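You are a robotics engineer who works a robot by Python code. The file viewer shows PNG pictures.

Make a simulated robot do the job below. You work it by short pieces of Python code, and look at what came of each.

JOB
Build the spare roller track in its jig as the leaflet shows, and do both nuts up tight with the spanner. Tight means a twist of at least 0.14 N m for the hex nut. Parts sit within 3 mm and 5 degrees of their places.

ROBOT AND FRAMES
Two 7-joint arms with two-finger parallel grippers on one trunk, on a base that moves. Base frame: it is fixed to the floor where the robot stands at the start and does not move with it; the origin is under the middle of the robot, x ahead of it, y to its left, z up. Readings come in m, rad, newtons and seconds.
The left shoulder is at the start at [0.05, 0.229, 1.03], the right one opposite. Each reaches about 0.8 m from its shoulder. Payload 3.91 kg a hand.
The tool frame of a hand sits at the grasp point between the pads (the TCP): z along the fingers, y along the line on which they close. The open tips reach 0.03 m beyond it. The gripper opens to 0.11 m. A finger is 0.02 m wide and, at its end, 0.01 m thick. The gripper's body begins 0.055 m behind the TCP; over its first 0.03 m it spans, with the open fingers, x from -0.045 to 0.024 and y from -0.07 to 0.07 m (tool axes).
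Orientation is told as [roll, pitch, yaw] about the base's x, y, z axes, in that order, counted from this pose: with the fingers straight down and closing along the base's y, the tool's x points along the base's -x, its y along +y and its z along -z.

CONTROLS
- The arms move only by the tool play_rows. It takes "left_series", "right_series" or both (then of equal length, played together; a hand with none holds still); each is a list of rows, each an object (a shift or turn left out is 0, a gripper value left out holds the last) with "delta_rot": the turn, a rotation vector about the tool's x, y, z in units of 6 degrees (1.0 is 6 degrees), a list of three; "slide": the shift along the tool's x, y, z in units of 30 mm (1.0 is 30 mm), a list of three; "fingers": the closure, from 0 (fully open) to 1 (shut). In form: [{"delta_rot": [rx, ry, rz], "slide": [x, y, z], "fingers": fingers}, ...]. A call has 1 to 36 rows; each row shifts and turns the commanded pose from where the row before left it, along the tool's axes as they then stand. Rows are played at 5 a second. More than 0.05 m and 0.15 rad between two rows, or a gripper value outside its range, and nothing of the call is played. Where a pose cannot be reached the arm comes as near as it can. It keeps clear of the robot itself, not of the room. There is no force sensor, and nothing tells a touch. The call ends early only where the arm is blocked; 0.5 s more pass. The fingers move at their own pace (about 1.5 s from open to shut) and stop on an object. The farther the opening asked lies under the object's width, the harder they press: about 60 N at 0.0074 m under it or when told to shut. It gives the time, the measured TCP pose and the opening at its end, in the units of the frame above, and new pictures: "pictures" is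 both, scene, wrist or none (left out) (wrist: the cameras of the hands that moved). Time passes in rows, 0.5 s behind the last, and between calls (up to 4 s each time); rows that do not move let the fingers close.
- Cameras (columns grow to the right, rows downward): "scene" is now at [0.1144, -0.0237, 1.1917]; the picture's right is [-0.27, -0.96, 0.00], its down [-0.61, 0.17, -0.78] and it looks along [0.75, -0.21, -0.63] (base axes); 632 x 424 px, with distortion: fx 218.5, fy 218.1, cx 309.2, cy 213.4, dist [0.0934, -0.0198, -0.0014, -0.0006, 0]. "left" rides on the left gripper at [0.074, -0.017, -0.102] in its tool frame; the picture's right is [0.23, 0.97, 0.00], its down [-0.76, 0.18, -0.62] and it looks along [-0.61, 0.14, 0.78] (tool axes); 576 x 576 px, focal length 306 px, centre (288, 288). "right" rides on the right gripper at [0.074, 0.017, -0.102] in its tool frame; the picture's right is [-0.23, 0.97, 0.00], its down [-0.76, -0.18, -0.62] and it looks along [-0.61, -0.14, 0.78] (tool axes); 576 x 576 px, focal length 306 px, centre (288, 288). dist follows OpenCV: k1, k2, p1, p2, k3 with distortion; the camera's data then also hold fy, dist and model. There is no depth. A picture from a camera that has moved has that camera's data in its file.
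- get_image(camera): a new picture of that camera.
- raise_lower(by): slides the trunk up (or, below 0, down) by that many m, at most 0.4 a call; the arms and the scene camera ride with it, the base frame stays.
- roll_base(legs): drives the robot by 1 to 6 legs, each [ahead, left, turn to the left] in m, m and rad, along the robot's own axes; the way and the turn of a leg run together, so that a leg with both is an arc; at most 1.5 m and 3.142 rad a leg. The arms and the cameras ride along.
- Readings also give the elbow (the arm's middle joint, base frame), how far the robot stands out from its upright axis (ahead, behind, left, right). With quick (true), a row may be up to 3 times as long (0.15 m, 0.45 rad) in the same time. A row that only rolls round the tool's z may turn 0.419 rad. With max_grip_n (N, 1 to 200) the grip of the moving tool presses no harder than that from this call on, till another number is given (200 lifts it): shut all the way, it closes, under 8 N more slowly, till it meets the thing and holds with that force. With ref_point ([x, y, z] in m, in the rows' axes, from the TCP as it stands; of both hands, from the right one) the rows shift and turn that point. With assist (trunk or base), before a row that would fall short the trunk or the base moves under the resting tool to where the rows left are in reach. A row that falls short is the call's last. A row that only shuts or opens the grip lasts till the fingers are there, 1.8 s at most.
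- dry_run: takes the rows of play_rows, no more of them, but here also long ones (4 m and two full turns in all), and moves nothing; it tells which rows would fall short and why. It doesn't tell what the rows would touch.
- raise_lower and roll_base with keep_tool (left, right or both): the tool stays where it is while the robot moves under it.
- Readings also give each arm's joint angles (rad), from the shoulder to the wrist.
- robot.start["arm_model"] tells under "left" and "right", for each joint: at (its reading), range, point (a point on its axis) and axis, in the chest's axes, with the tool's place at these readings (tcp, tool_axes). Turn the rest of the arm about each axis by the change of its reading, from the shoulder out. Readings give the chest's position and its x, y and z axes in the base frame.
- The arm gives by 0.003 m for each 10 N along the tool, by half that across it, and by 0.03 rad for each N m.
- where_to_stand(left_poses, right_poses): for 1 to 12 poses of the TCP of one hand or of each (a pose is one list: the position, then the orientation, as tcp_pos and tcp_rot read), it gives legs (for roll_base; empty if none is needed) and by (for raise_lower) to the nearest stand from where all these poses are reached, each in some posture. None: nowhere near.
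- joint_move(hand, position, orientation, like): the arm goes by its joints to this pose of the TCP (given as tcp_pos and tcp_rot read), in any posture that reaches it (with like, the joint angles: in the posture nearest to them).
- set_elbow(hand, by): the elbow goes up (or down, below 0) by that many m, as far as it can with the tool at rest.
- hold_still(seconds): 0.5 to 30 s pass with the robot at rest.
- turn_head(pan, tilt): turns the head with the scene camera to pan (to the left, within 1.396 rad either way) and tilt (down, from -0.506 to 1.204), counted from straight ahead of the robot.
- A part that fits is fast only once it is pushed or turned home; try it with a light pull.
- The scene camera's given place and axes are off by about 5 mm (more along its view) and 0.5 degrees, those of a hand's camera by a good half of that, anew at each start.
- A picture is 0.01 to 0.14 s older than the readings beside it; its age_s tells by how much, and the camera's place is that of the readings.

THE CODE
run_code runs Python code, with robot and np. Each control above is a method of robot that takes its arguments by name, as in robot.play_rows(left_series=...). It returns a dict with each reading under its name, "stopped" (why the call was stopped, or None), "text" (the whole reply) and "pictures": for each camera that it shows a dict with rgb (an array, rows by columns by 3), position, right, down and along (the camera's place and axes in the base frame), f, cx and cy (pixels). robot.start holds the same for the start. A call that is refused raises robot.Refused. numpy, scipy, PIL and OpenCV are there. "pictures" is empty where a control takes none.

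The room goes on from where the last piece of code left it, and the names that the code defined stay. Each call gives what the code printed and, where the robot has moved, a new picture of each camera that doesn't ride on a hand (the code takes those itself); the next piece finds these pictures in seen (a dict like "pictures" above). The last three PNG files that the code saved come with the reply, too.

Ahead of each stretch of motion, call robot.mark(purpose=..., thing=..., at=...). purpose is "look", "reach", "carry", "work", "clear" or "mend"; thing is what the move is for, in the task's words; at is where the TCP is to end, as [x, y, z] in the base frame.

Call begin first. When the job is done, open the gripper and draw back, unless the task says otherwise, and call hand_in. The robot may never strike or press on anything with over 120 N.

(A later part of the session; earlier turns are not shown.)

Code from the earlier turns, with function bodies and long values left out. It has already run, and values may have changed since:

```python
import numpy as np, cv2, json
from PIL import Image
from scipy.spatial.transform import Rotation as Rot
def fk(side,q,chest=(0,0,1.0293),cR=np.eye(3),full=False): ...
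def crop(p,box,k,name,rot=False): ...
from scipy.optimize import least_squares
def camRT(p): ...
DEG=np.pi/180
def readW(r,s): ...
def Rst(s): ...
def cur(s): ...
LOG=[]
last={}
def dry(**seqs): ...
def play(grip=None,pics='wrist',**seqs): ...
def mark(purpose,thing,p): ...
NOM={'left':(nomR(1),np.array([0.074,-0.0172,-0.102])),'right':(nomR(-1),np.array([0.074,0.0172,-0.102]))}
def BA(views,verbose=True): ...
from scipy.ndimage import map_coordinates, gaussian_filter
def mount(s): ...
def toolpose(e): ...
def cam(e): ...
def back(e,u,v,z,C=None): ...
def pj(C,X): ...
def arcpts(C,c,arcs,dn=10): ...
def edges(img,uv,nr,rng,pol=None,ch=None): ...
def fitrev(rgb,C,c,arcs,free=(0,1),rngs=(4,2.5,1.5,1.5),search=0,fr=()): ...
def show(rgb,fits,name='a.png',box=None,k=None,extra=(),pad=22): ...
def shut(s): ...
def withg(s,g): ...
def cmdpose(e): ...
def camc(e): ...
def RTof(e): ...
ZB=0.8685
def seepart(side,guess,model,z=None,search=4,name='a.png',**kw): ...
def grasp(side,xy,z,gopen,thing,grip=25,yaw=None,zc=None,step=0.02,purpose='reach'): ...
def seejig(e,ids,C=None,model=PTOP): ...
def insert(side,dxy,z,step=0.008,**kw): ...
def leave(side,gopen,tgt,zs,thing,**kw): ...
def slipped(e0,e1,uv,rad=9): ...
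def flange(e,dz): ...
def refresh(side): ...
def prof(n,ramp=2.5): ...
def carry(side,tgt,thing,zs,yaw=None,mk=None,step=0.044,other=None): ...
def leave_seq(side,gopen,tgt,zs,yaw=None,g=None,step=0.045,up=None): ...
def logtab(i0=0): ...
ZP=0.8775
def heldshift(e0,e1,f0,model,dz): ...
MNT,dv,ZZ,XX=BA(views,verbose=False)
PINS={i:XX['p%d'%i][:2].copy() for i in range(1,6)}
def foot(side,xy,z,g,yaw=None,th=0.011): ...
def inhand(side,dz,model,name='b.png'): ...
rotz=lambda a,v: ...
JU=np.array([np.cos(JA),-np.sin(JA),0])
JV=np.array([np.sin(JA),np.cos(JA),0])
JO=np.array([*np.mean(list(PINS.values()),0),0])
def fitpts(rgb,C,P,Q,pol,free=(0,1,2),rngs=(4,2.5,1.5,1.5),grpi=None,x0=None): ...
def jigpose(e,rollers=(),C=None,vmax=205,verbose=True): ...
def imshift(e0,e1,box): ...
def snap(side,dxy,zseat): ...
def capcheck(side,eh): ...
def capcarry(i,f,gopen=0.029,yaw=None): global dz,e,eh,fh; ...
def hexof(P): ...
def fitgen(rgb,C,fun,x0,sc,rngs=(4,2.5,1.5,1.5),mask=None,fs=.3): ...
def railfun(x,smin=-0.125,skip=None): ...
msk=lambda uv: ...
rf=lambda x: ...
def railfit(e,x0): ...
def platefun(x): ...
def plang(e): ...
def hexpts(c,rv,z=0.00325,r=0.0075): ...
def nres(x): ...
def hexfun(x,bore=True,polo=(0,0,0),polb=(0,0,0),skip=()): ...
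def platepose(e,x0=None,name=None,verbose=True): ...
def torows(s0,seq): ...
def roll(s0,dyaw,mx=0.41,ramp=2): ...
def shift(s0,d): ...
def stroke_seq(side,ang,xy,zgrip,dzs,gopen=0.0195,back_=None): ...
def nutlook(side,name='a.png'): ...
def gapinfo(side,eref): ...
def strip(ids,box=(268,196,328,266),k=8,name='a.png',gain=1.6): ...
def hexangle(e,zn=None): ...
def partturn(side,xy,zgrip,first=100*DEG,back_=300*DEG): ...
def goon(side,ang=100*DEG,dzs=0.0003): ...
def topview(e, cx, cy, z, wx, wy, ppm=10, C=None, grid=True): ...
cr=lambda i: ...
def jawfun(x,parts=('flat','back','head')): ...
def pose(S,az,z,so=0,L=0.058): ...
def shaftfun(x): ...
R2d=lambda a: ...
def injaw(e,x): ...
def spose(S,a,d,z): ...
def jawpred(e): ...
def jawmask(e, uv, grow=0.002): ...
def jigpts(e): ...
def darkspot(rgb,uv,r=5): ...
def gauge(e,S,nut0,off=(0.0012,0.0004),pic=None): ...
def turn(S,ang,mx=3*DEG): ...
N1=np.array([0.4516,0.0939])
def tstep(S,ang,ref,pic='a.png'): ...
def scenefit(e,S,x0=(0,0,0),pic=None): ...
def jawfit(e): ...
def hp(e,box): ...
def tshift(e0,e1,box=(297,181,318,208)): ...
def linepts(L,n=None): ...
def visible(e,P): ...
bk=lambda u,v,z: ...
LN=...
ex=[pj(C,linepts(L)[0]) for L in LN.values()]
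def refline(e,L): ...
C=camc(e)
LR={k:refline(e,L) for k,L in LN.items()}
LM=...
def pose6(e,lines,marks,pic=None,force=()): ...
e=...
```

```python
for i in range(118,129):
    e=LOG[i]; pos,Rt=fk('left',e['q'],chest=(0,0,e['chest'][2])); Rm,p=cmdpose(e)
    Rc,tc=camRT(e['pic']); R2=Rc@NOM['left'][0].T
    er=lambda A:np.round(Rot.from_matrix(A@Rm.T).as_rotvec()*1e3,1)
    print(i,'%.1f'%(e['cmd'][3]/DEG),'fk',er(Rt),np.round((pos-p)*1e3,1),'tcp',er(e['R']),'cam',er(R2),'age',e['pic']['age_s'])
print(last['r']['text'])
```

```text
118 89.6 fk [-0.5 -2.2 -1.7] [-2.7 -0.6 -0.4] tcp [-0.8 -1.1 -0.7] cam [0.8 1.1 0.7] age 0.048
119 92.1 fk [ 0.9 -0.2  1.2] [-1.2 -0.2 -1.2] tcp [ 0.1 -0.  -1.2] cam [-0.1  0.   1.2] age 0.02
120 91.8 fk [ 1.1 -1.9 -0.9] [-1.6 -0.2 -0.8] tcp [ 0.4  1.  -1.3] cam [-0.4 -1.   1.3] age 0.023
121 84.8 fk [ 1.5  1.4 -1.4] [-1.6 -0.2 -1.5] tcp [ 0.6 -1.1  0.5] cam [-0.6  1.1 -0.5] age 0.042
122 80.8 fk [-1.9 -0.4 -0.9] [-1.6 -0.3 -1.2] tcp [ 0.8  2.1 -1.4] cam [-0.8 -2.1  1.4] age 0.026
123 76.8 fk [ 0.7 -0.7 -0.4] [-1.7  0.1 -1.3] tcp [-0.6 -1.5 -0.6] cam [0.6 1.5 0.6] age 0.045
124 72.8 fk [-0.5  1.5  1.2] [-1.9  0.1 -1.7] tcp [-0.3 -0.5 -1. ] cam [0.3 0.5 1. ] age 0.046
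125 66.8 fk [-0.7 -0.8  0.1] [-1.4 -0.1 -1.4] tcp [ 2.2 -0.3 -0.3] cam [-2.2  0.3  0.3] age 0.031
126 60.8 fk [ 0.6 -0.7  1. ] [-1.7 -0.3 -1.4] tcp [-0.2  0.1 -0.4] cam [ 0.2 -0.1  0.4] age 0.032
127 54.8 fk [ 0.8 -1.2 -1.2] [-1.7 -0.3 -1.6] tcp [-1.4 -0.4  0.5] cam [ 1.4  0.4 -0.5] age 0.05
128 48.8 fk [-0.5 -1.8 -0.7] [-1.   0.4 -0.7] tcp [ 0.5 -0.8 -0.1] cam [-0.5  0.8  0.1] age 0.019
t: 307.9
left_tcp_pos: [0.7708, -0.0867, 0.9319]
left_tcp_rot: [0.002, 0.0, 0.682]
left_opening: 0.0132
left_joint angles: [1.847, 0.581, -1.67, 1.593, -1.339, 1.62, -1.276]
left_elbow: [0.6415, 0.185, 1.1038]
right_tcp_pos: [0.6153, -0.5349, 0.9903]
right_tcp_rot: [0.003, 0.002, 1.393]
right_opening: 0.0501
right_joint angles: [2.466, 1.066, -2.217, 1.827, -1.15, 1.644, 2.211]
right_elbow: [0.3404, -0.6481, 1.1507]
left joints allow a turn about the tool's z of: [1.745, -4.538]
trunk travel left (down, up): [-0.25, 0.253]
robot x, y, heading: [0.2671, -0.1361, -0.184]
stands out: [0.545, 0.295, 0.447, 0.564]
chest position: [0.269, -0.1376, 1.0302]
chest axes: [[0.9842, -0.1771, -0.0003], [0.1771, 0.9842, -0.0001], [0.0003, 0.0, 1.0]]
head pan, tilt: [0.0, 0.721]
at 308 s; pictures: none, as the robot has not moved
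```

```python
def lagof(e,lines,marks,**kw):
    x,ks,rms=pose6(e,lines,marks,**kw); Rm,_=cmdpose(e); rv=Rot.from_matrix(Rot.from_rotvec(x[3:]*1e-3).as_matrix()@Rm@Rst(e['cmd']).T).as_rotvec()
    t=np.array([-np.sin(e['cmd'][3]),np.cos(e['cmd'][3])]); h=np.array([t[1],-t[0]])
    pos,Rt=fk('left',e['q'],chest=(0,0,e['chest'][2])); fy=Rot.from_matrix(Rt@Rst(e['cmd']).T).as_rotvec()[2]
    ts=tshift(LOG[126],e,(300,182,316,207))
    print(f"#{e['i']} yaw {e['cmd'][3]/DEG:.1f} lag: picture {rv[2]/DEG:.2f} joints {fy/DEG:.2f} deg | tang {x[:2]@t:.2f} rad {x[:2]@h:.2f} mm | tilt about handle {rv[:2]@h*1e3:.1f} mrad | text {ts[0] if ts else None} | {ks} {rms:.2f}")
    return rv[2]/DEG,fy/DEG,x[:2]@t
for i in range(119,129): lagof(LOG[i],LR,LM,force=('Lfr',))
```

```text
#119 yaw 92.1 lag: picture 0.12 joints 0.13 deg | tang -0.23 rad -0.33 mm | tilt about handle 0.4 mrad | text [0.17 0.1 ] | ['Jfl', 'Jnl', 'Lfr', 'Lnr'] 0.03
#120 yaw 91.8 lag: picture 0.14 joints 0.08 deg | tang 0.01 rad -0.02 mm | tilt about handle -1.1 mrad | text [0.18 0.06] | ['Jfl', 'Jnl', 'Lfr', 'Lnr'] 0.04
#121 yaw 84.8 lag: picture 0.27 joints 0.25 deg | tang 0.02 rad -0.13 mm | tilt about handle 3.8 mrad | text [0.13 0.06] | ['Jfl', 'Jnl', 'Lfr', 'Lnr'] 0.04
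#122 yaw 80.8 lag: picture 0.25 joints 0.21 deg | tang 0.03 rad -0.04 mm | tilt about handle 3.9 mrad | text [0.1  0.06] | ['Jfl', 'Jnl', 'Lfr', 'Lnr'] 0.05
#123 yaw 76.8 lag: picture 0.33 joints 0.29 deg | tang -0.01 rad -0.08 mm | tilt about handle 4.8 mrad | text [0.04 0.02] | ['Jfl', 'Jnl', 'Lfr', 'Lnr'] 0.04
#124 yaw 72.8 lag: picture 0.32 joints 0.34 deg | tang -0.01 rad 0.04 mm | tilt about handle 4.6 mrad | text [ 0.02 -0.02] | ['Jfl', 'Jnl', 'Lfr', 'Lnr'] 0.05
#125 yaw 66.8 lag: picture 0.38 joints 0.33 deg | tang 0.04 rad 0.10 mm | tilt about handle 4.6 mrad | text [0.04 0.  ] | ['Jfl', 'Jnl', 'Lfr', 'Lnr'] 0.05
#126 yaw 60.8 lag: picture 0.38 joints 0.31 deg | tang 0.07 rad 0.15 mm | tilt about handle 3.2 mrad | text [0. 0.] | ['Jnl', 'Lfr', 'Lnr'] 0.03
#127 yaw 54.8 lag: picture 0.15 joints 0.01 deg | tang -0.06 rad 0.21 mm | tilt about handle 0.6 mrad | text [-0.16 -0.01] | ['Jnl', 'Lfr'] 0.02
#128 yaw 48.8 lag: picture 0.43 joints 0.40 deg | tang -0.03 rad 0.06 mm | tilt about handle 1.8 mrad | text [-0.23 -0.14] | ['Jnl', 'Lfr'] 0.02
at 308 s; pictures: none, as the robot has not moved
```

```python
e=LOG[128]; x,_,_=pose6(e,LR,LM,force=('Lfr',)); C0=camc(e); Rm=Rot.from_rotvec(x[3:]*1e-3).as_matrix(); p0=e['cmd'][:3]; C=(Rm@C0[0],p0+x[:3]*1e-3+Rm@(C0[1]-p0))
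for z in (0.860,0.864): print(z,[np.round(back(e,u,v,z,C),4) for u,v in ((2,183),(75,251),(140,311))])
crop(e['pic'],(0,150,200,380),5,'a.png')
sc=robot.get_image(camera='scene')['pictures']['scene']; crop(sc,(140,30,400,270),4,'b.png')
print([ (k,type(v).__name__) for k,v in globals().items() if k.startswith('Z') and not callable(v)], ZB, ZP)
```

```text
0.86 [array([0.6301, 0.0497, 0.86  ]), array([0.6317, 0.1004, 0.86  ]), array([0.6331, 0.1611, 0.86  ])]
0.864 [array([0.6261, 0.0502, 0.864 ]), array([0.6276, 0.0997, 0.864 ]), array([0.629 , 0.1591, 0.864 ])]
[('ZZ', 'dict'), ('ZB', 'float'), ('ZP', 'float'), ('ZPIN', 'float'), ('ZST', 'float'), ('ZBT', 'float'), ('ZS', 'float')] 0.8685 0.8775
at 308 s; pictures: a.png, b.png
```

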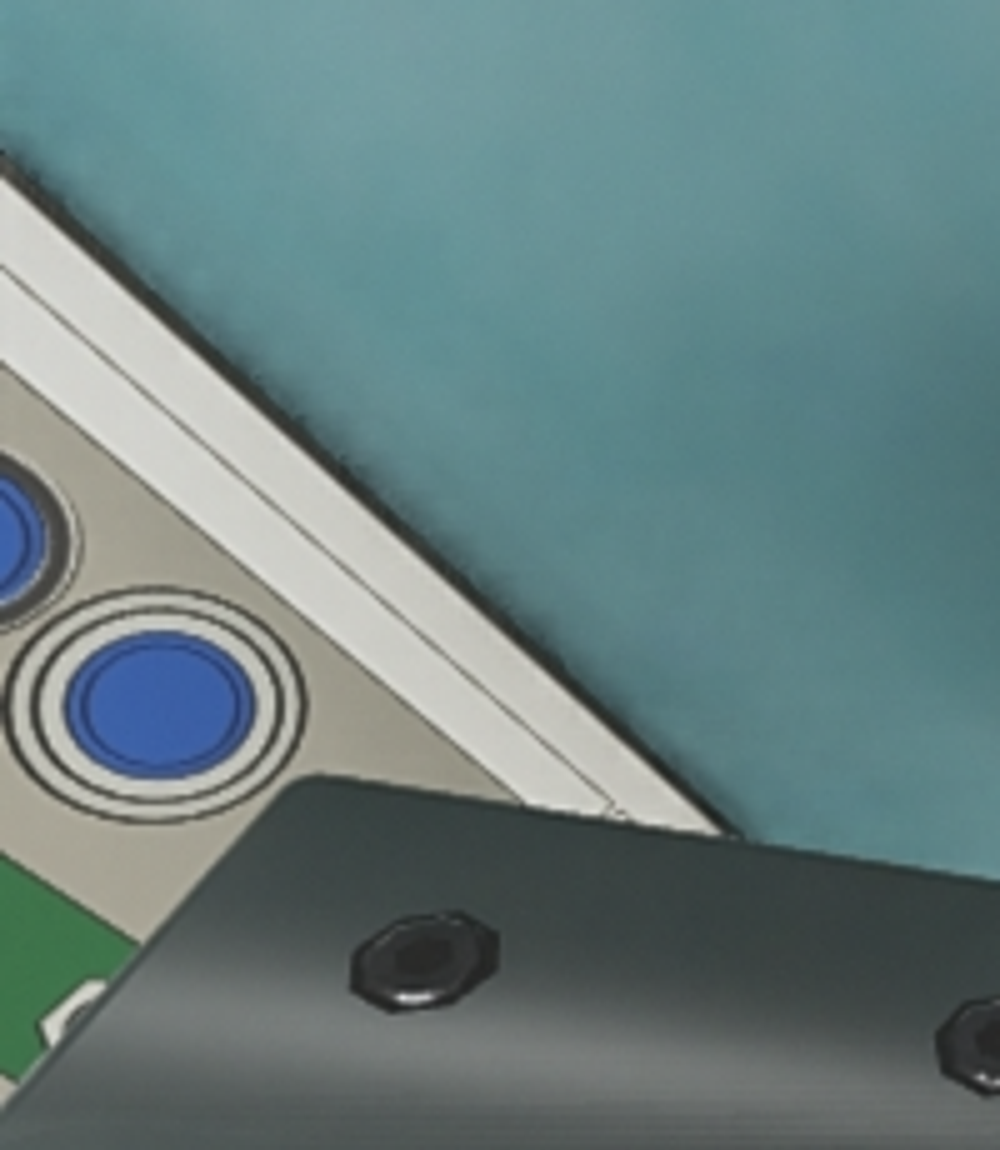

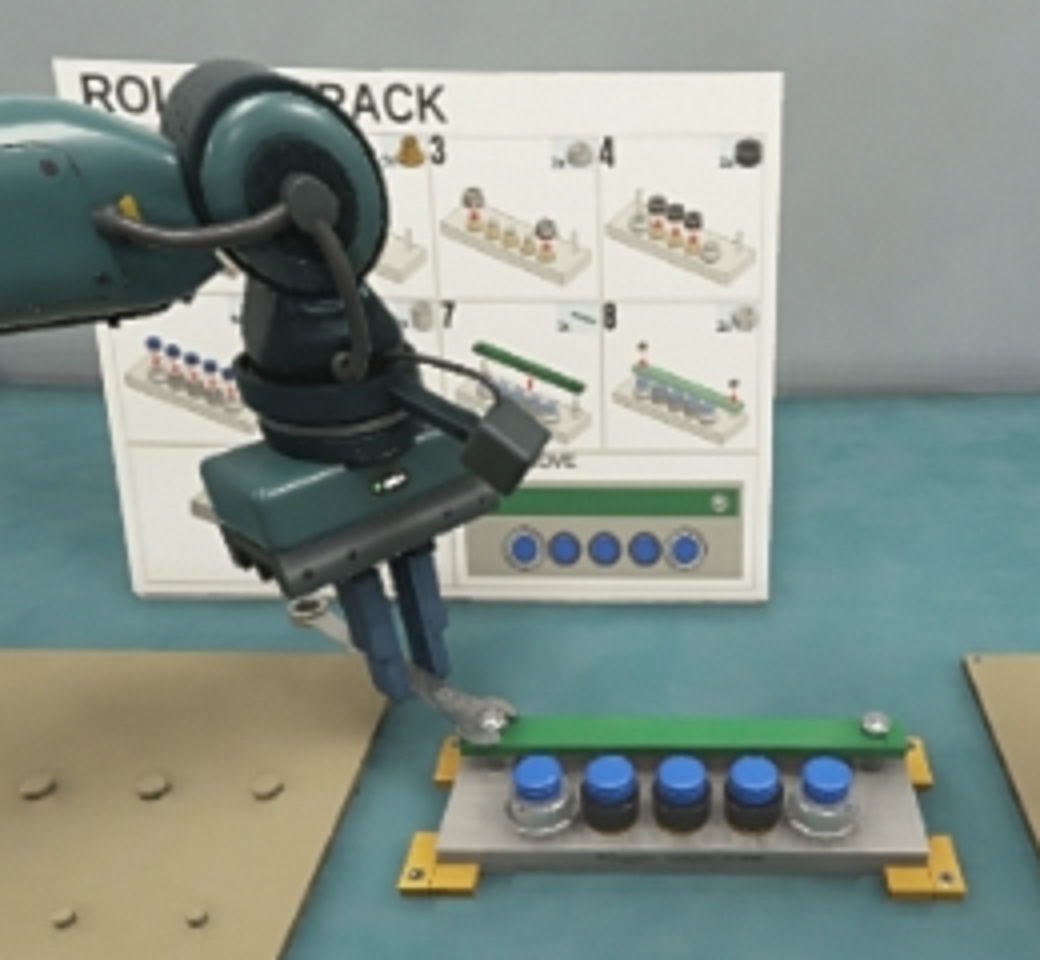

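```python
e=LOG[128]
L=dict(a=back(e,3,184,0.863,C),b=back(e,140,312,0.863,C),pol=(1,1,1)); _,nr=linepts(L); L['pol']=tuple(np.sign(nr[0])*np.ones(3))
P,nr=linepts(L); t=np.linspace(0,1,len(P))[:,None]
f=fitgen(e['pic']['rgb'],C,lambda x:(P+nr*(x[0]*(1-t)+x[1]*t),P+nr*(x[0]*(1-t)+x[1]*t+1e-4),[L['pol']]*len(P)),[0,0],[1e-3,1e-3],rngs=(3,2,1.5)); print(f['x'],f['rms'])
a,b=L['a']+nr*f['x'][0],L['b']+nr*f['x'][1]; d=(b-a)/np.linalg.norm(b-a)
LR['leaf']=dict(L,a=a-0.09*d,b=b+0.15*d)
def tstep(S,ang,lines,marks):
    sl=turn(S,-ang); mark('work','tighten hex nut with spanner',sl[-1]); play(left=sl); e=last['left']
    return lagof(e,lines,marks)
for k in range(5):
    lp,lj,tg=tstep(N1,6*DEG,LR,LM)
    if (lp+lj)/2>0.65 or tg>0.6 or last['left']['open']>0.0134 or last['r']['stopped']: break
e=last['left']; pose6(e,LR,LM,pic='a.png')
ids=list(range(128,e['i']+1))
Image.fromarray(np.hstack([np.array(Image.fromarray(LOG[i]['pic']['rgb']).crop((280,68,370,165)).resize((270,291),Image.BICUBIC)) for i in ids])).save('b.png')
```

```text
[0.0022 0.0004] 0.02465619148779398
#129 left t=308.6 n=2 cmd [0.4926 0.1356 0.9318] 42.8 err mm [-0.8  1.1 -0.3] mrad [0.1 2.8 6.3] open 0.0132 q [ 1.85  0.56 -1.68  1.57 -1.33  1.61 -1.39] chest z 1.0304 elbow [0.31 0.38 1.11]
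#129 yaw 42.8 lag: picture 0.45 joints 0.38 deg | tang -0.02 rad 0.17 mm | tilt about handle 1.9 mrad | text [-0.24 -0.16] | ['Jnl'] 0.02
#130 left t=309.8 n=2 cmd [0.4967 0.1311 0.9318] 36.8 err mm [-0.6  0.2 -1.3] mrad [3. 1. 1.] open 0.0132 q [ 1.84  0.54 -1.67  1.54 -1.34  1.62 -1.5 ] chest z 1.0304 elbow [0.32 0.37 1.11]
#130 yaw 36.8 lag: picture 0.12 joints -0.08 deg | tang -0.44 rad 0.23 mm | tilt about handle 3.0 mrad | text [-0.28 -0.17] | ['Jnl'] 0.02
#131 left t=310.6 n=2 cmd [0.5003 0.1262 0.9318] 30.8 err mm [-0.2  0.  -0.5] mrad [ 3.3 -1.5  2.7] open 0.0132 q [ 1.83  0.52 -1.66  1.52 -1.35  1.62 -1.61] chest z 1.0304 elbow [0.32 0.37 1.1 ]
#131 yaw 30.8 lag: picture 0.24 joints 0.09 deg | tang -0.22 rad 0.31 mm | tilt about handle 3.0 mrad | text [-0.26 -0.17] | ['Jnl'] 0.03
#132 left t=311.3 n=2 cmd [0.5034 0.1209 0.9318] 24.8 err mm [-2.3  0.6 -0.8] mrad [0.9 0.4 3.4] open 0.0132 q [ 1.83  0.5  -1.66  1.5  -1.35  1.63 -1.71] chest z 1.0304 elbow [0.32 0.36 1.1 ]
#132 yaw 24.8 lag: picture 0.35 joints 0.32 deg | tang -0.09 rad 0.46 mm | tilt about handle 2.4 mrad | text [-0.27 -0.15] | [] 0.03
#133 left t=312.0 n=2 cmd [0.506  0.1154 0.9318] 18.8 err mm [-0.5  0.3 -1. ] mrad [2.8 1.  2.2] open 0.0132 q [ 1.82  0.48 -1.65  1.48 -1.36  1.63 -1.82] chest z 1.0304 elbow [0.33 0.35 1.1 ]
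#133 yaw 18.8 lag: picture 0.28 joints 0.17 deg | tang -0.12 rad 0.62 mm | tilt about handle 2.5 mrad | text [-0.25 -0.13] | [] 0.03
box (0, 0, 576, 380) k 2
at 312 s; pictures: scene, a.png, b.png
```

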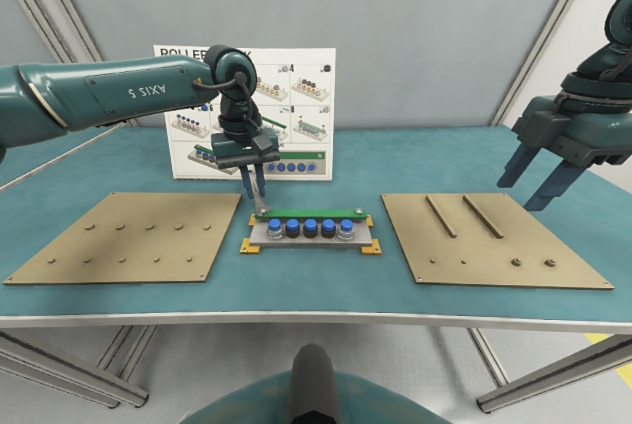

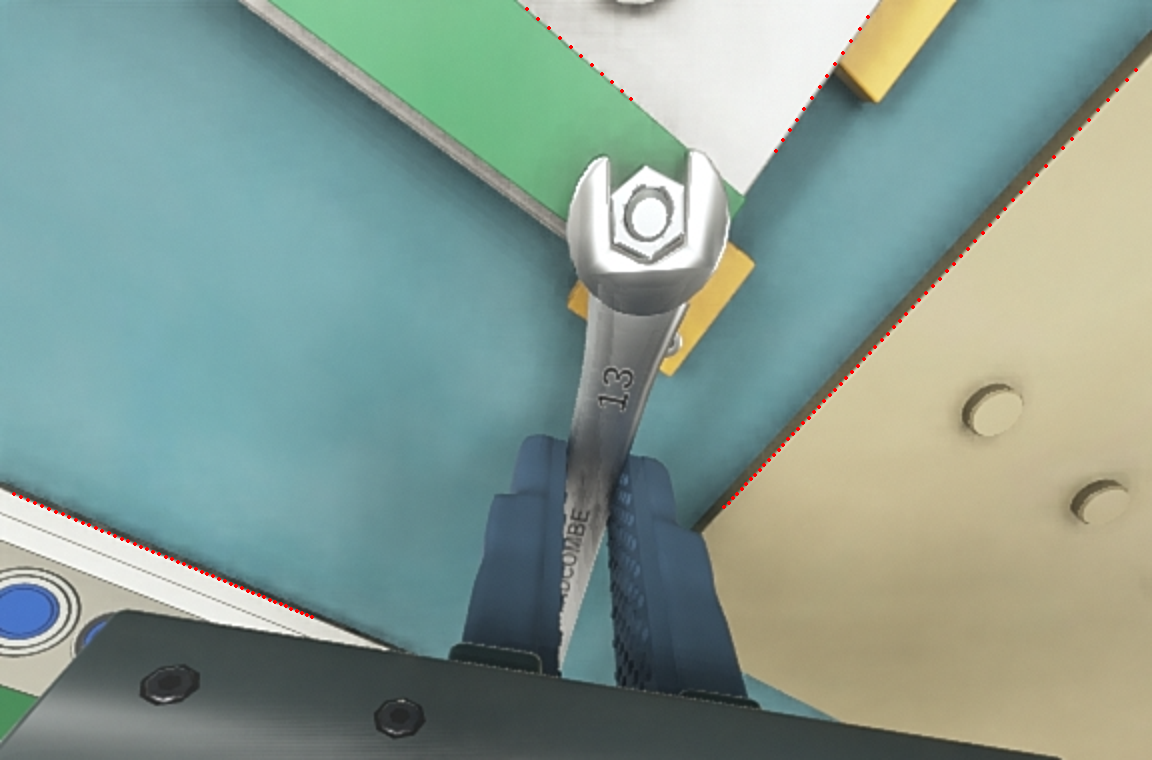

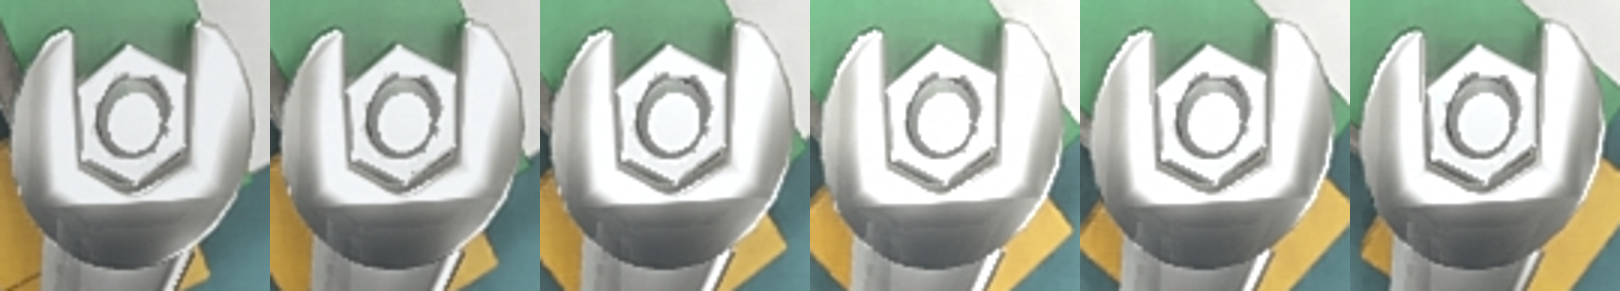

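```python
print(dry(left=turn(N1,-90*DEG,mx=15*DEG)))
for k in range(8):
    lp,lj,tg=tstep(N1,7*DEG,LR,LM)
    if (lp+lj)/2>0.7 or tg>0.6 or last['left']['open']>0.0134 or last['r']['stopped']: break
e=last['left']; pose6(e,LR,LM,pic='a.png')
ids=list(range(133,e['i']+1))[-6:]
Image.fromarray(np.hstack([np.array(Image.fromarray(LOG[i]['pic']['rgb']).crop((280,68,370,165)).resize((270,291),Image.BICUBIC)) for i in ids])).save('b.png')
```

```text
left hand would fall short: row 6 (row 6: joint 7 at its end (1 is at the shoulder); short by 0.011 m and 0.209 rad; another posture of the arm reaches the last pose; with assist the robot looks for a place from which the rows are in reach)
#134 left t=313.1 n=3 cmd [0.5082 0.1086 0.9318] 11.8 err mm [-0.6  0.4  0.1] mrad [3.5 2.8 1.3] open 0.0132 q [ 1.81  0.46 -1.64  1.45 -1.36  1.64 -1.94] chest z 1.0304 elbow [0.33 0.35 1.1 ]
#134 yaw 11.8 lag: picture 0.13 joints -0.05 deg | tang -0.34 rad 0.82 mm | tilt about handle 4.2 mrad | text [-0.27 -0.18] | [] 0.02
#135 left t=314.0 n=3 cmd [0.5096 0.1016 0.9318] 4.8 err mm [0.5 0.5 0.6] mrad [2.  0.2 2.5] open 0.0132 q [ 1.8   0.44 -1.63  1.44 -1.37  1.64 -2.05] chest z 1.0304 elbow [0.33 0.35 1.1 ]
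#135 yaw 4.8 lag: picture 0.06 joints 0.08 deg | tang -0.42 rad 0.74 mm | tilt about handle 3.8 mrad | text [-0.27 -0.14] | ['Jfl'] 0.03
#136 left t=315.1 n=3 cmd [0.5101 0.0945 0.9318] -2.2 err mm [-0.3  0.1 -0.2] mrad [3.  0.9 4.7] open 0.0132 q [ 1.8   0.42 -1.62  1.43 -1.38  1.65 -2.16] chest z 1.0304 elbow [0.34 0.34 1.09]
#136 yaw -2.2 lag: picture 0.34 joints 0.37 deg | tang 0.12 rad 0.97 mm | tilt about handle 4.6 mrad | text [-0.29 -0.13] | ['Jfl', 'Lfr'] 0.02
#137 left t=316.0 n=3 cmd [0.5097 0.0873 0.9318] -9.2 err mm [-0.8  0.4  0. ] mrad [6.4 2.  3.8] open 0.0132 q [ 1.79  0.4  -1.61  1.42 -1.38  1.66 -2.28] chest z 1.0304 elbow [0.34 0.33 1.09]
#137 yaw -9.2 lag: picture 0.43 joints 0.28 deg | tang 0.52 rad 1.17 mm | tilt about handle 3.2 mrad | text [-0.37 -0.21] | ['Jfl', 'Lfr'] 0.03
#138 left t=317.0 n=3 cmd [0.5085 0.0803 0.9318] -16.2 err mm [ 0.   0.6 -0.7] mrad [6.5 4.4 4. ] open 0.0132 q [ 1.78  0.38 -1.6   1.41 -1.38  1.66 -2.39] chest z 1.0304 elbow [0.33 0.32 1.09]
#138 yaw -16.2 lag: picture 0.37 joints 0.28 deg | tang 0.60 rad 1.26 mm | tilt about handle 3.4 mrad | text [-0.38 -0.21] | ['Jfl', 'Lfr'] 0.04
box (0, 0, 576, 380) k 2
at 317 s; pictures: scene, a.png, b.png
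```

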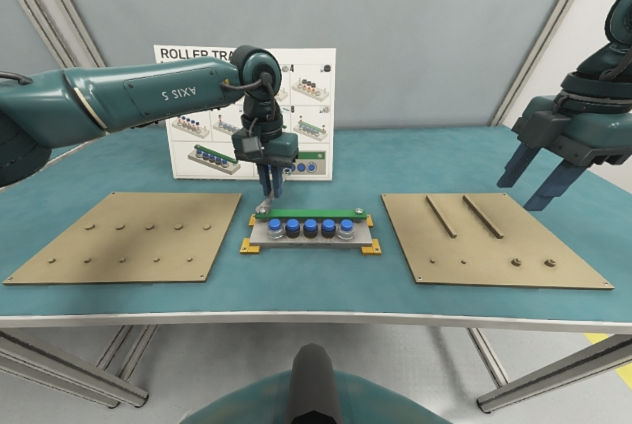

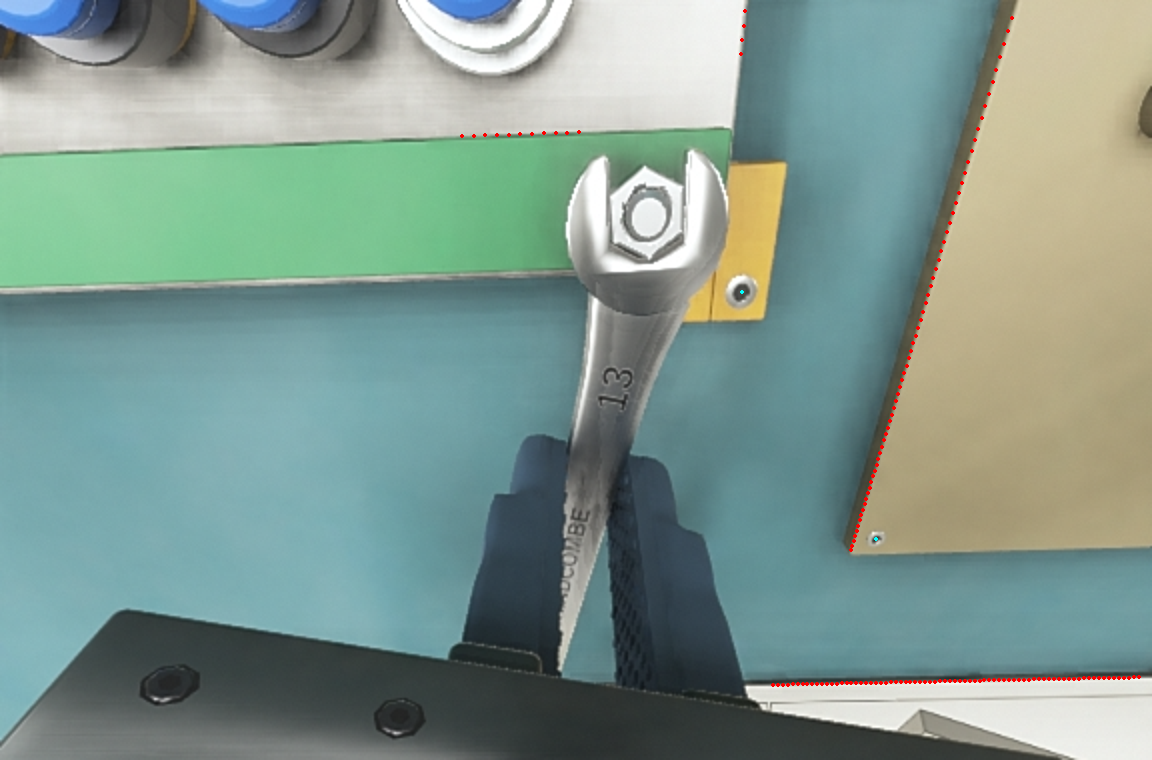

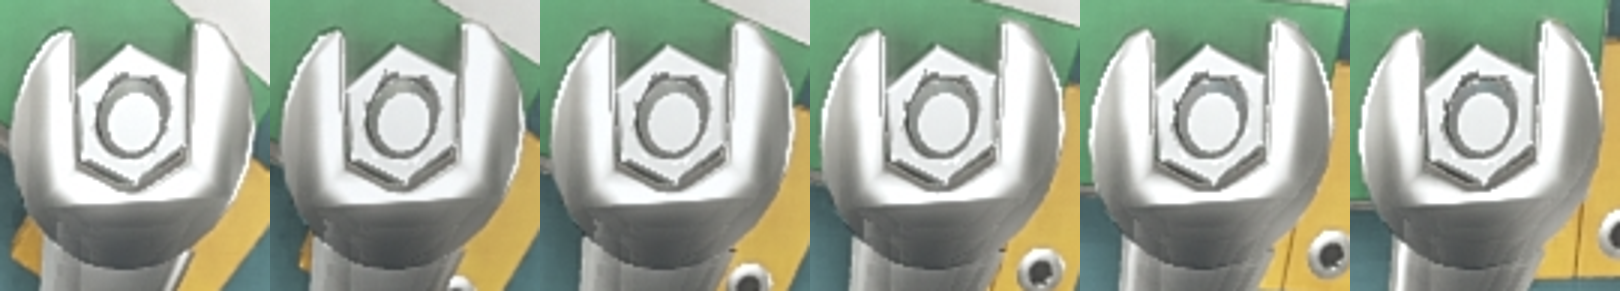

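```python
def studfit(e):
    C=camc(e); x=jawpred(e); u=np.array([np.cos(x[3]),np.sin(x[3])]); c0=x[:2]+0.0024*u
    f=fitrev(e['pic']['rgb'],C,[*c0,e['cmd'][2]-0.0235],[(3,0,0,350,(-1,-1,-1))],rngs=(2,1.5,1.2),fr=[(0,0)])
    uvc=pj(C,f['c'][None])[0]; return uvc,f['arcs'][0][0],f['rms']
def nutrel(e):
    # nut angle relative to the hand from its two outer edges (on green)
    C=camc(e); x=jawpred(e); u=np.array([np.cos(x[3]),np.sin(x[3])]); c0=x[:2]+0.0024*u
    f=fitgen(e['pic']['rgb'],C,lambda y:hexfun(y,bore=False,polo=(-1,0,-1),skip=(1,2,3,4)),[*c0,e['cmd'][2]-0.0258,x[3]+3*DEG,0.0063,0.004],[1e-3,1e-3,0,.05,0,0],rngs=(2.5,1.5,1.2))
    cn=f['x'][:3]+0.0063/np.cos(30*DEG)*np.array([np.cos(f['x'][3]),np.sin(f['x'][3]),0])
    return (f['x'][3]-x[3])/DEG,pj(C,cn[None])[0]
for i in range(120,139):
    e=LOG[i]; s=studfit(e); n=nutrel(e); pos,Rt=fk('left',e['q'],chest=(0,0,e['chest'][2])); d=(pos-e['cmd'][:3])*1e3; d2=(toolpose(e)[1]-e['cmd'][:3])*1e3
    print(i,'%.1f'%(e['cmd'][3]/DEG),'stud px',np.round(s[0],2),'r %.2f'%s[1],'nut rel %.1f'%n[0],'corner px',np.round(n[1],2),'fk err',np.round(d,1),'read',np.round(d2,1))
```

```text
120 91.8 stud px [325.54 109.33] r 3.11 nut rel 2.1 corner px [324.53  83.7 ] fk err [-1.6 -0.2 -0.8] read [-1.8  0.6 -0.1]
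121 84.8 stud px [325.64 109.32] r 3.09 nut rel 3.0 corner px [324.23  83.67] fk err [-1.6 -0.2 -1.5] read [-1.8  0.2 -0.9]
122 80.8 stud px [325.62 109.27] r 3.10 nut rel 3.3 corner px [323.94  83.58] fk err [-1.6 -0.3 -1.2] read [-1.6 -0.5  0.3]
123 76.8 stud px [325.55 109.38] r 3.08 nut rel 2.7 corner px [324.02  83.52] fk err [-1.7  0.1 -1.3] read [-1.9 -0.2 -0.5]
124 72.8 stud px [325.44 109.21] r 3.10 nut rel 2.7 corner px [323.77  83.36] fk err [-1.9  0.1 -1.7] read [-1.4 -0.5 -0.1]
125 66.8 stud px [325.52 109.15] r 3.11 nut rel 2.6 corner px [323.71  83.35] fk err [-1.4 -0.1 -1.4] read [-2.  -0.9 -0.2]
126 60.8 stud px [325.42 109.11] r 3.09 nut rel 2.5 corner px [323.52  83.39] fk err [-1.7 -0.3 -1.4] read [-1.6  0.5 -0.1]
127 54.8 stud px [325.03 109.09] r 3.11 nut rel 2.9 corner px [322.89  83.28] fk err [-1.7 -0.3 -1.6] read [-2.1 -0.  -0.7]
128 48.8 stud px [324.7  109.05] r 3.08 nut rel 3.2 corner px [322.65  83.17] fk err [-1.   0.4 -0.7] read [-1.4  0.2 -0.1]
129 42.8 stud px [324.66 108.99] r 3.08 nut rel 3.3 corner px [322.58  83.12] fk err [-1.2  0.6 -0.6] read [-0.4  0.8 -0.4]
130 36.8 stud px [324.61 109.01] r 3.07 nut rel 2.7 corner px [322.6  83. ] fk err [-1.2 -0.5 -1.2] read [-0.4  0.2 -0.8]
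131 30.8 stud px [324.63 109.  ] r 3.11 nut rel 2.4 corner px [322.76  82.85] fk err [-1.2 -0.3 -1.4] read [-0.7 -0.4 -0.2]
132 24.8 stud px [324.64 109.02] r 3.09 nut rel 2.9 corner px [322.61  82.92] fk err [-0.7  0.8 -1.1] read [-1.3  0.6 -0.6]
133 18.8 stud px [324.67 108.96] r 3.07 nut rel 2.9 corner px [322.64  83.05] fk err [-1.1  0.4 -2.1] read [-0.5 -0.6 -0.2]
134 11.8 stud px [324.6  108.93] r 3.07 nut rel 2.7 corner px [322.45  83.13] fk err [-0.9 -0.4 -1.2] read [ 0.2  0.2 -0.2]
135 4.8 stud px [324.67 109.04] r 3.06 nut rel 2.7 corner px [322.53  83.27] fk err [-0.9 -0.3 -1.4] read [-0.1  0.5  0.8]
136 -2.2 stud px [324.61 109.05] r 3.06 nut rel 2.8 corner px [322.45  83.4 ] fk err [-0.8  0.6 -1.9] read [-0.7  0.5 -0.5]
137 -9.2 stud px [324.48 108.91] r 3.06 nut rel 2.9 corner px [322.15  83.34] fk err [-0.7  0.1 -1.7] read [-1.1  0.6 -0.3]
138 -16.2 stud px [324.42 108.89] r 3.06 nut rel 3.0 corner px [322.1  83.4] fk err [-0.2 -0.2 -1.4] read [-0.4  0.5 -0.9]
at 317 s; pictures: none, as the robot has not moved
```

```python
def still(side='left',sec=0.5):
    r=robot.hold_still(seconds=sec); pic=robot.get_image(camera=side)['pictures'][side]; p,Rm=readW(r,side)
    ent=dict(side=side,cmd=cur(side),p=p,R=Rm,q=np.array(r[side+'_joint angles']),open=r[side+'_opening'],pic=pic,t=r['t'],chest=r['chest position'],i=len(LOG)); LOG.append(ent); last[side]=ent; return ent
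lagof(LOG[138],LR,LM)
e=refresh('left'); lagof(e,LR,LM); print(studfit(e)[0],nutrel(e))
e=still(); lagof(e,LR,LM); print(e['t'],studfit(e)[0],nutrel(e))
print([ (i,LOG[i]['t'],LOG[i]['pic']['age_s']) for i in range(120,139)])
```

```text
#138 yaw -16.2 lag: picture 0.37 joints 0.28 deg | tang 0.60 rad 1.26 mm | tilt about handle 3.4 mrad | text [-0.38 -0.21] | ['Jfl', 'Lfr'] 0.04
#139 left rest err mm [-0.8  0.4 -1. ] [6.6 2.6 4.5] age 0.035 0.035
#139 yaw -16.2 lag: picture 0.37 joints 0.28 deg | tang 0.61 rad 1.26 mm | tilt about handle 3.3 mrad | text [-0.38 -0.22] | ['Jfl', 'Lfr'] 0.04
[324.4235 108.8959] (np.float64(2.9888180593423823), array([322.1234,  83.4013]))
#140 yaw -16.2 lag: picture 0.27 joints 0.17 deg | tang 0.42 rad 1.30 mm | tilt about handle 4.1 mrad | text [-0.33 -0.23] | ['Jfl', 'Lfr'] 0.04
317.5 [324.5146 108.8419] (np.float64(2.872695083709624), array([322.1999,  83.3947]))
[(120, 301.3, 0.023), (121, 302.4, 0.042), (122, 303.1, 0.026), (123, 304.0, 0.045), (124, 304.9, 0.046), (125, 305.6, 0.031), (126, 306.3, 0.032), (127, 307.1, 0.05), (128, 307.9, 0.019), (129, 308.6, 0.037), (130, 309.8, 0.039), (131, 310.6, 0.04), (132, 311.3, 0.042), (133, 312.0, 0.043), (134, 313.1, 0.028), (135, 314.0, 0.047), (136, 315.1, 0.032), (137, 316.0, 0.05), (138, 317.0, 0.035)]
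at 317 s; pictures: scene
```

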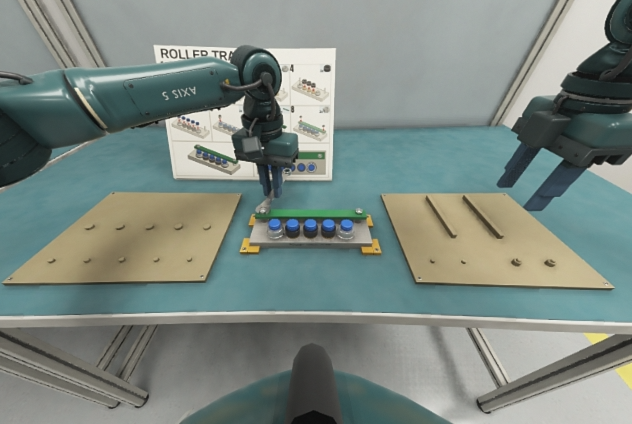

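```python
for sec in (0.5,1.0,2.0):
    e=still(sec=sec); lagof(e,LR,LM); print(e['t'],np.round(studfit(e)[0],2),np.round(nutrel(e)[0],2),e['open'])
```

```text
#141 yaw -16.2 lag: picture 0.20 joints 0.11 deg | tang 0.37 rad 1.32 mm | tilt about handle 4.2 mrad | text [-0.3  -0.25] | ['Jfl', 'Lfr'] 0.04
318.0 [324.54 108.87] 2.83 0.0132
#142 yaw -16.2 lag: picture 0.17 joints 0.11 deg | tang 0.25 rad 1.37 mm | tilt about handle 4.4 mrad | text [-0.31 -0.23] | ['Jfl', 'Lfr'] 0.04
319.0 [324.57 108.9 ] 3.04 0.0132
#143 yaw -16.2 lag: picture 0.15 joints 0.10 deg | tang 0.22 rad 1.42 mm | tilt about handle 3.5 mrad | text [-0.23 -0.23] | ['Jfl', 'Lfr'] 0.04
321.0 [324.69 108.98] 2.96 0.0132
at 321 s; pictures: scene
```

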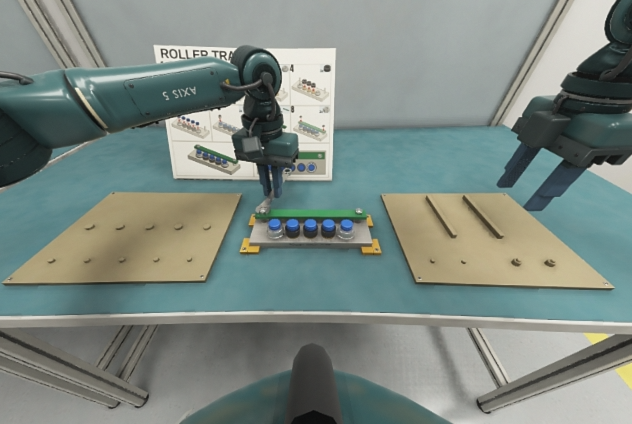

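```python
c0=cur('left'); h=np.array([np.cos(c0[3]),np.sin(c0[3])]); t_=np.array([-h[1],h[0]]); dS=0.0013*h+0.0001*t_
sl=turn(N1,2.8*DEG)
for v in sl: v[:2]+=dS
mark('clear','spanner on hex nut',sl[-1]); play(left=sl); e=last['left']
lagof(e,LR,LM); print(np.round(studfit(e)[0],2),np.round(nutrel(e)[0],2))
for sec in (0.5,1.0):
    e=still(sec=sec); lagof(e,LR,LM); print(e['t'],np.round(studfit(e)[0],2),np.round(nutrel(e)[0],2),e['open'])
Image.fromarray(np.hstack([np.array(Image.fromarray(LOG[i]['pic']['rgb']).crop((280,68,370,165)).resize((540,582),Image.BICUBIC)) for i in (143,e['i'])])).save('b.png')
```

```text
#144 left t=321.5 n=1 cmd [0.5103 0.0828 0.9318] -13.4 err mm [-0.6 -0.9 -0.4] mrad [ 5.1  3.9 -9.9] open 0.0132 q [ 1.78  0.38 -1.6   1.4  -1.38  1.66 -2.36] chest z 1.0304 elbow [0.34 0.33 1.09]
#144 yaw -13.4 lag: picture -0.65 joints -0.69 deg | tang -0.70 rad 1.33 mm | tilt about handle 3.1 mrad | text [ 0.15 -0.25] | ['Jfl', 'Lfr'] 0.01
[325.78 105.04] 0.93
#145 yaw -13.4 lag: picture -0.59 joints -0.61 deg | tang -0.66 rad 1.35 mm | tilt about handle 3.8 mrad | text [ 0.17 -0.24] | ['Jfl', 'Lfr'] 0.01
322.0 [325.99 104.85] 2.3 0.0132
#146 yaw -13.4 lag: picture -0.58 joints -0.61 deg | tang -0.64 rad 1.33 mm | tilt about handle 3.8 mrad | text [ 0.15 -0.23] | ['Jfl', 'Lfr'] 0.01
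323.0 [326.01 104.85] 2.02 0.0132
at 323 s; pictures: scene, b.png
```

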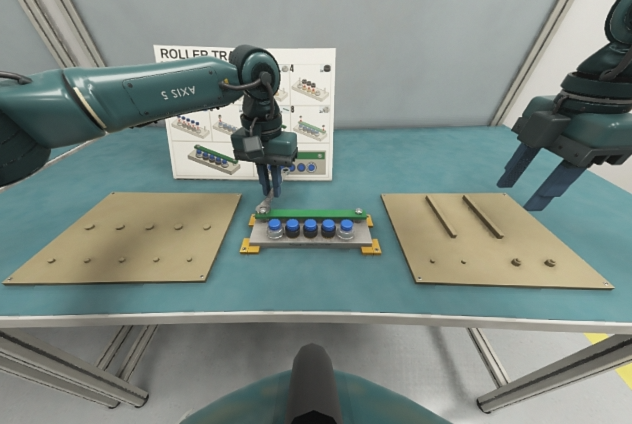

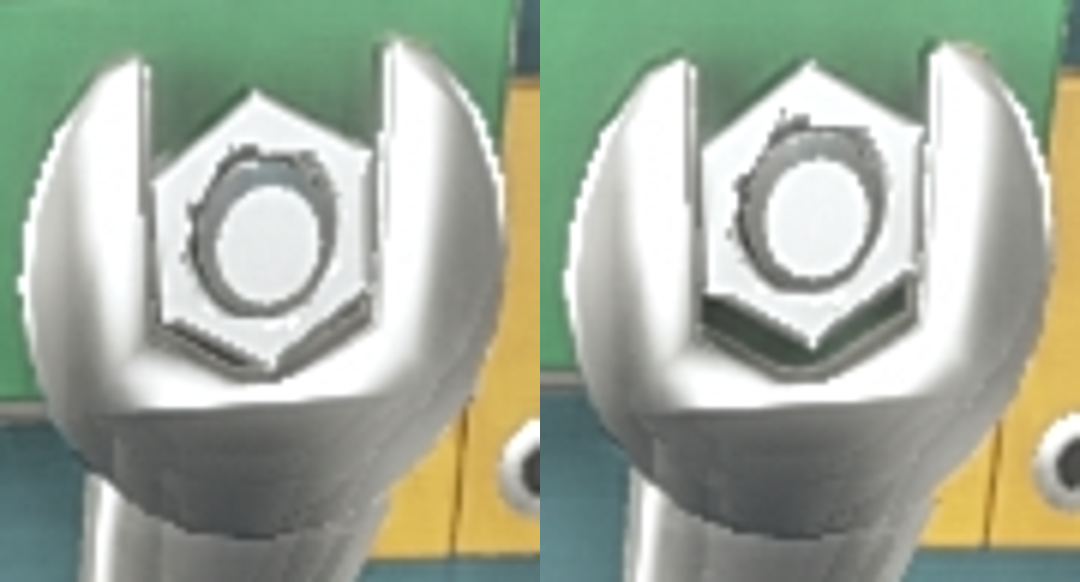

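```python
v=LOG[138]['cmd'].copy(); a=0.5*DEG; v[3]+=a; v[:2]=N1+R2d(a)@(v[:2]-N1)
mark('work','tighten hex nut with spanner',v); play(left=[v]); e=last['left']
def rep(e,lines=None,marks=None):
    r=lagof(e,lines or LR,marks or LM); print('     t',e['t'],'stud px',np.round(studfit(e)[0],2),'nut rel',np.round(nutrel(e)[0],2),e['open']); return r
rep(e); rep(still(sec=1.5))
for k in range(2):
    play(left=turn(N1,-7*DEG)); rep(last['left'])
rep(still(sec=1.5));
```

```text
#147 left t=323.5 n=1 cmd [0.5086 0.0808 0.9318] -15.7 err mm [ 0.4 -0.9  0.2] mrad [0.5 1.9 2.3] open 0.0132 q [ 1.78  0.38 -1.6   1.41 -1.38  1.66 -2.38] chest z 1.0304 elbow [0.34 0.33 1.09]
#147 yaw -15.7 lag: picture 0.21 joints 0.15 deg | tang 0.49 rad 2.50 mm | tilt about handle -1.9 mrad | text [ 0.16 -0.21] | ['Jfl', 'Lfr'] 0.04
     t 323.5 stud px [326.26 107.79] nut rel 3.24 0.0132
#148 yaw -15.7 lag: picture 0.14 joints 0.16 deg | tang 0.35 rad 2.35 mm | tilt about handle -1.6 mrad | text [ 0.12 -0.19] | ['Jfl', 'Lfr'] 0.04
     t 325.0 stud px [326.84 107.57] nut rel 2.29 0.0132
#149 left t=325.9 n=3 cmd [0.5066 0.0739 0.9318] -22.7 err mm [ 1.4 -0.5  0.5] mrad [ 3.2 -0.2 10.5] open 0.0132 q [ 1.8   0.36 -1.61  1.4  -1.37  1.65 -2.49] chest z 1.0295 elbow [0.34 0.32 1.09]
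#149 yaw -22.7 lag: picture 0.61 joints 0.53 deg | tang 1.13 rad 2.56 mm | tilt about handle 2.2 mrad | text [-0.05 -0.25] | ['Jfl', 'Lfr'] 0.04
     t 325.9 stud px [327.36 109.1 ] nut rel 2.6 0.0132
#150 left t=327.0 n=3 cmd [0.5037 0.0674 0.9318] -29.7 err mm [2.1 0.3 0.7] mrad [ 3.9 -3.3 13.6] open 0.0132 q [ 1.79  0.35 -1.6   1.41 -1.38  1.65 -2.59] chest z 1.0297 elbow [0.34 0.32 1.09]
#150 yaw -29.7 lag: picture 0.67 joints 0.66 deg | tang 1.62 rad 2.04 mm | tilt about handle 0.6 mrad | text [-0.28 -0.24] | ['Jfl', 'Lfr'] 0.05
     t 327.0 stud px [327.7  110.05] nut rel 3.39 0.0132
#151 yaw -29.7 lag: picture 0.27 joints 0.31 deg | tang 1.36 rad 2.38 mm | tilt about handle 3.4 mrad | text [-0.24 -0.22] | ['Jfl', 'Lfr'] 0.04
     t 328.5 stud px [326.41 107.78] nut rel 3.72 0.0132
at 329 s; pictures: scene
```

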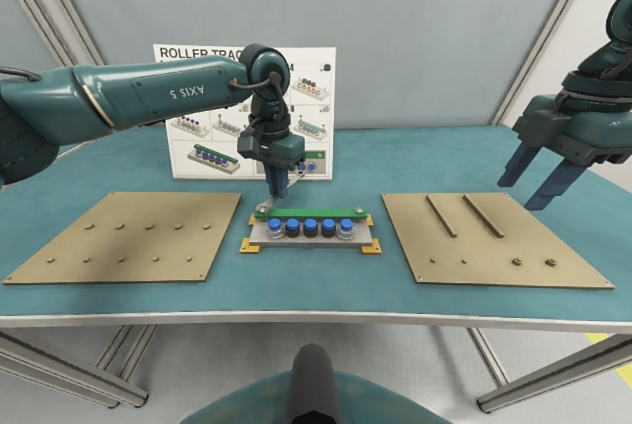

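```python
ids=(143,148,149,150,151)
Image.fromarray(np.hstack([np.array(Image.fromarray(LOG[i]['pic']['rgb']).crop((280,62,370,165)).resize((360,412),Image.BICUBIC)) for i in ids])).save('b.png')
pose6(LOG[151],LR,LM,pic='a.png')
FIX={k:LR[k] for k in ('board','leaf')}
for i in (138,143,146,147,148,149,150,151):
    e=LOG[i]; x,_,_=pose6(e,FIX,LM); C0=camc(e); Rm=Rot.from_rotvec(x[3:]*1e-3).as_matrix(); p0=e['cmd'][:3]; C=(Rm@C0[0],p0+x[:3]*1e-3+Rm@(C0[1]-p0))
    out=[]
    for k in ('pend','rnear'):
        L=dict(LR[k])
        if k=='rnear': d=L['b']-L['a']; L['a']=L['a']+0*d; L['b']=L['b']+1.5*d
        P,nr=linepts(L); ok=visible(e,P); P=P[ok]
        if len(P)<2: out.append(None); continue
        f=fitgen(e['pic']['rgb'],C,lambda y:(P+nr*y[0],P+nr*(y[0]+1e-4),[L['pol']]*len(P)),[0],[1e-3],rngs=(3,2,1.5)); out.append(np.round(nr[:2]*f['x'][0]*1e3,2))
    pos,Rt=fk('left',e['q'],chest=(0,0,e['chest'][2]))
    print(i,np.round(x,2),out,'fk',np.round((pos-e['cmd'][:3])*1e3,1),e['chest'])
```

```text
box (0, 0, 576, 380) k 2
138 [ 1.41  0.24  0.27 -2.32  2.11  2.26] [array([0.  , 0.04]), array([ 0.04, -0.  ])] fk [-0.2 -0.2 -1.4] [0.2688, -0.1372, 1.0304]
143 [ 1.36 -0.22  0.33 -0.37  2.87  1.94] [array([-0.  , -0.02]), array([-0.05,  0.  ])] fk [-0.6 -0.4 -1.4] [0.2688, -0.1373, 1.0304]
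146 [ 1.22 -0.67 -0.04 -1.95  1.31 -1.33] [array([0.  , 0.22]), array([ 0.11, -0.  ])] fk [-0.6 -0.9 -1.7] [0.2688, -0.1374, 1.0304]
147 [ 2.44  0.24  0.39 -2.99 -0.52 -0.55] [array([0.  , 0.48]), array([-0.05,  0.  ])] fk [ 0.2 -0.6 -1.3] [0.269, -0.1374, 1.0304]
148 [ 2.68 -1.21  1.94  1.01  9.11  5.68] [array([-0. , -0.7]), array([ 0.16, -0.  ])] fk [ 0.8 -0.4 -0.4] [0.269, -0.1375, 1.0304]
149 [ 2.46  0.48  0.32 -1.9  -0.66 -2.7 ] [array([0.  , 0.45]), array([-0.27,  0.01])] fk [ 0.7 -0.2 -0.1] [0.267, -0.1369, 1.0295]
150 [ 2.66  0.63  0.41 -3.34  0.06 -3.37] [array([0.  , 0.51]), array([-0.25,  0.01])] fk [ 0.6 -0.  -0.7] [0.267, -0.1368, 1.0297]
151 [ 2.46 -0.22  1.06 -4.33  3.15 -0.25] [array([-0.  , -0.01]), array([-0.35,  0.01])] fk [ 0.7 -0.6 -0.6] [0.2669, -0.1368, 1.0297]
at 329 s; pictures: b.png, a.png
```

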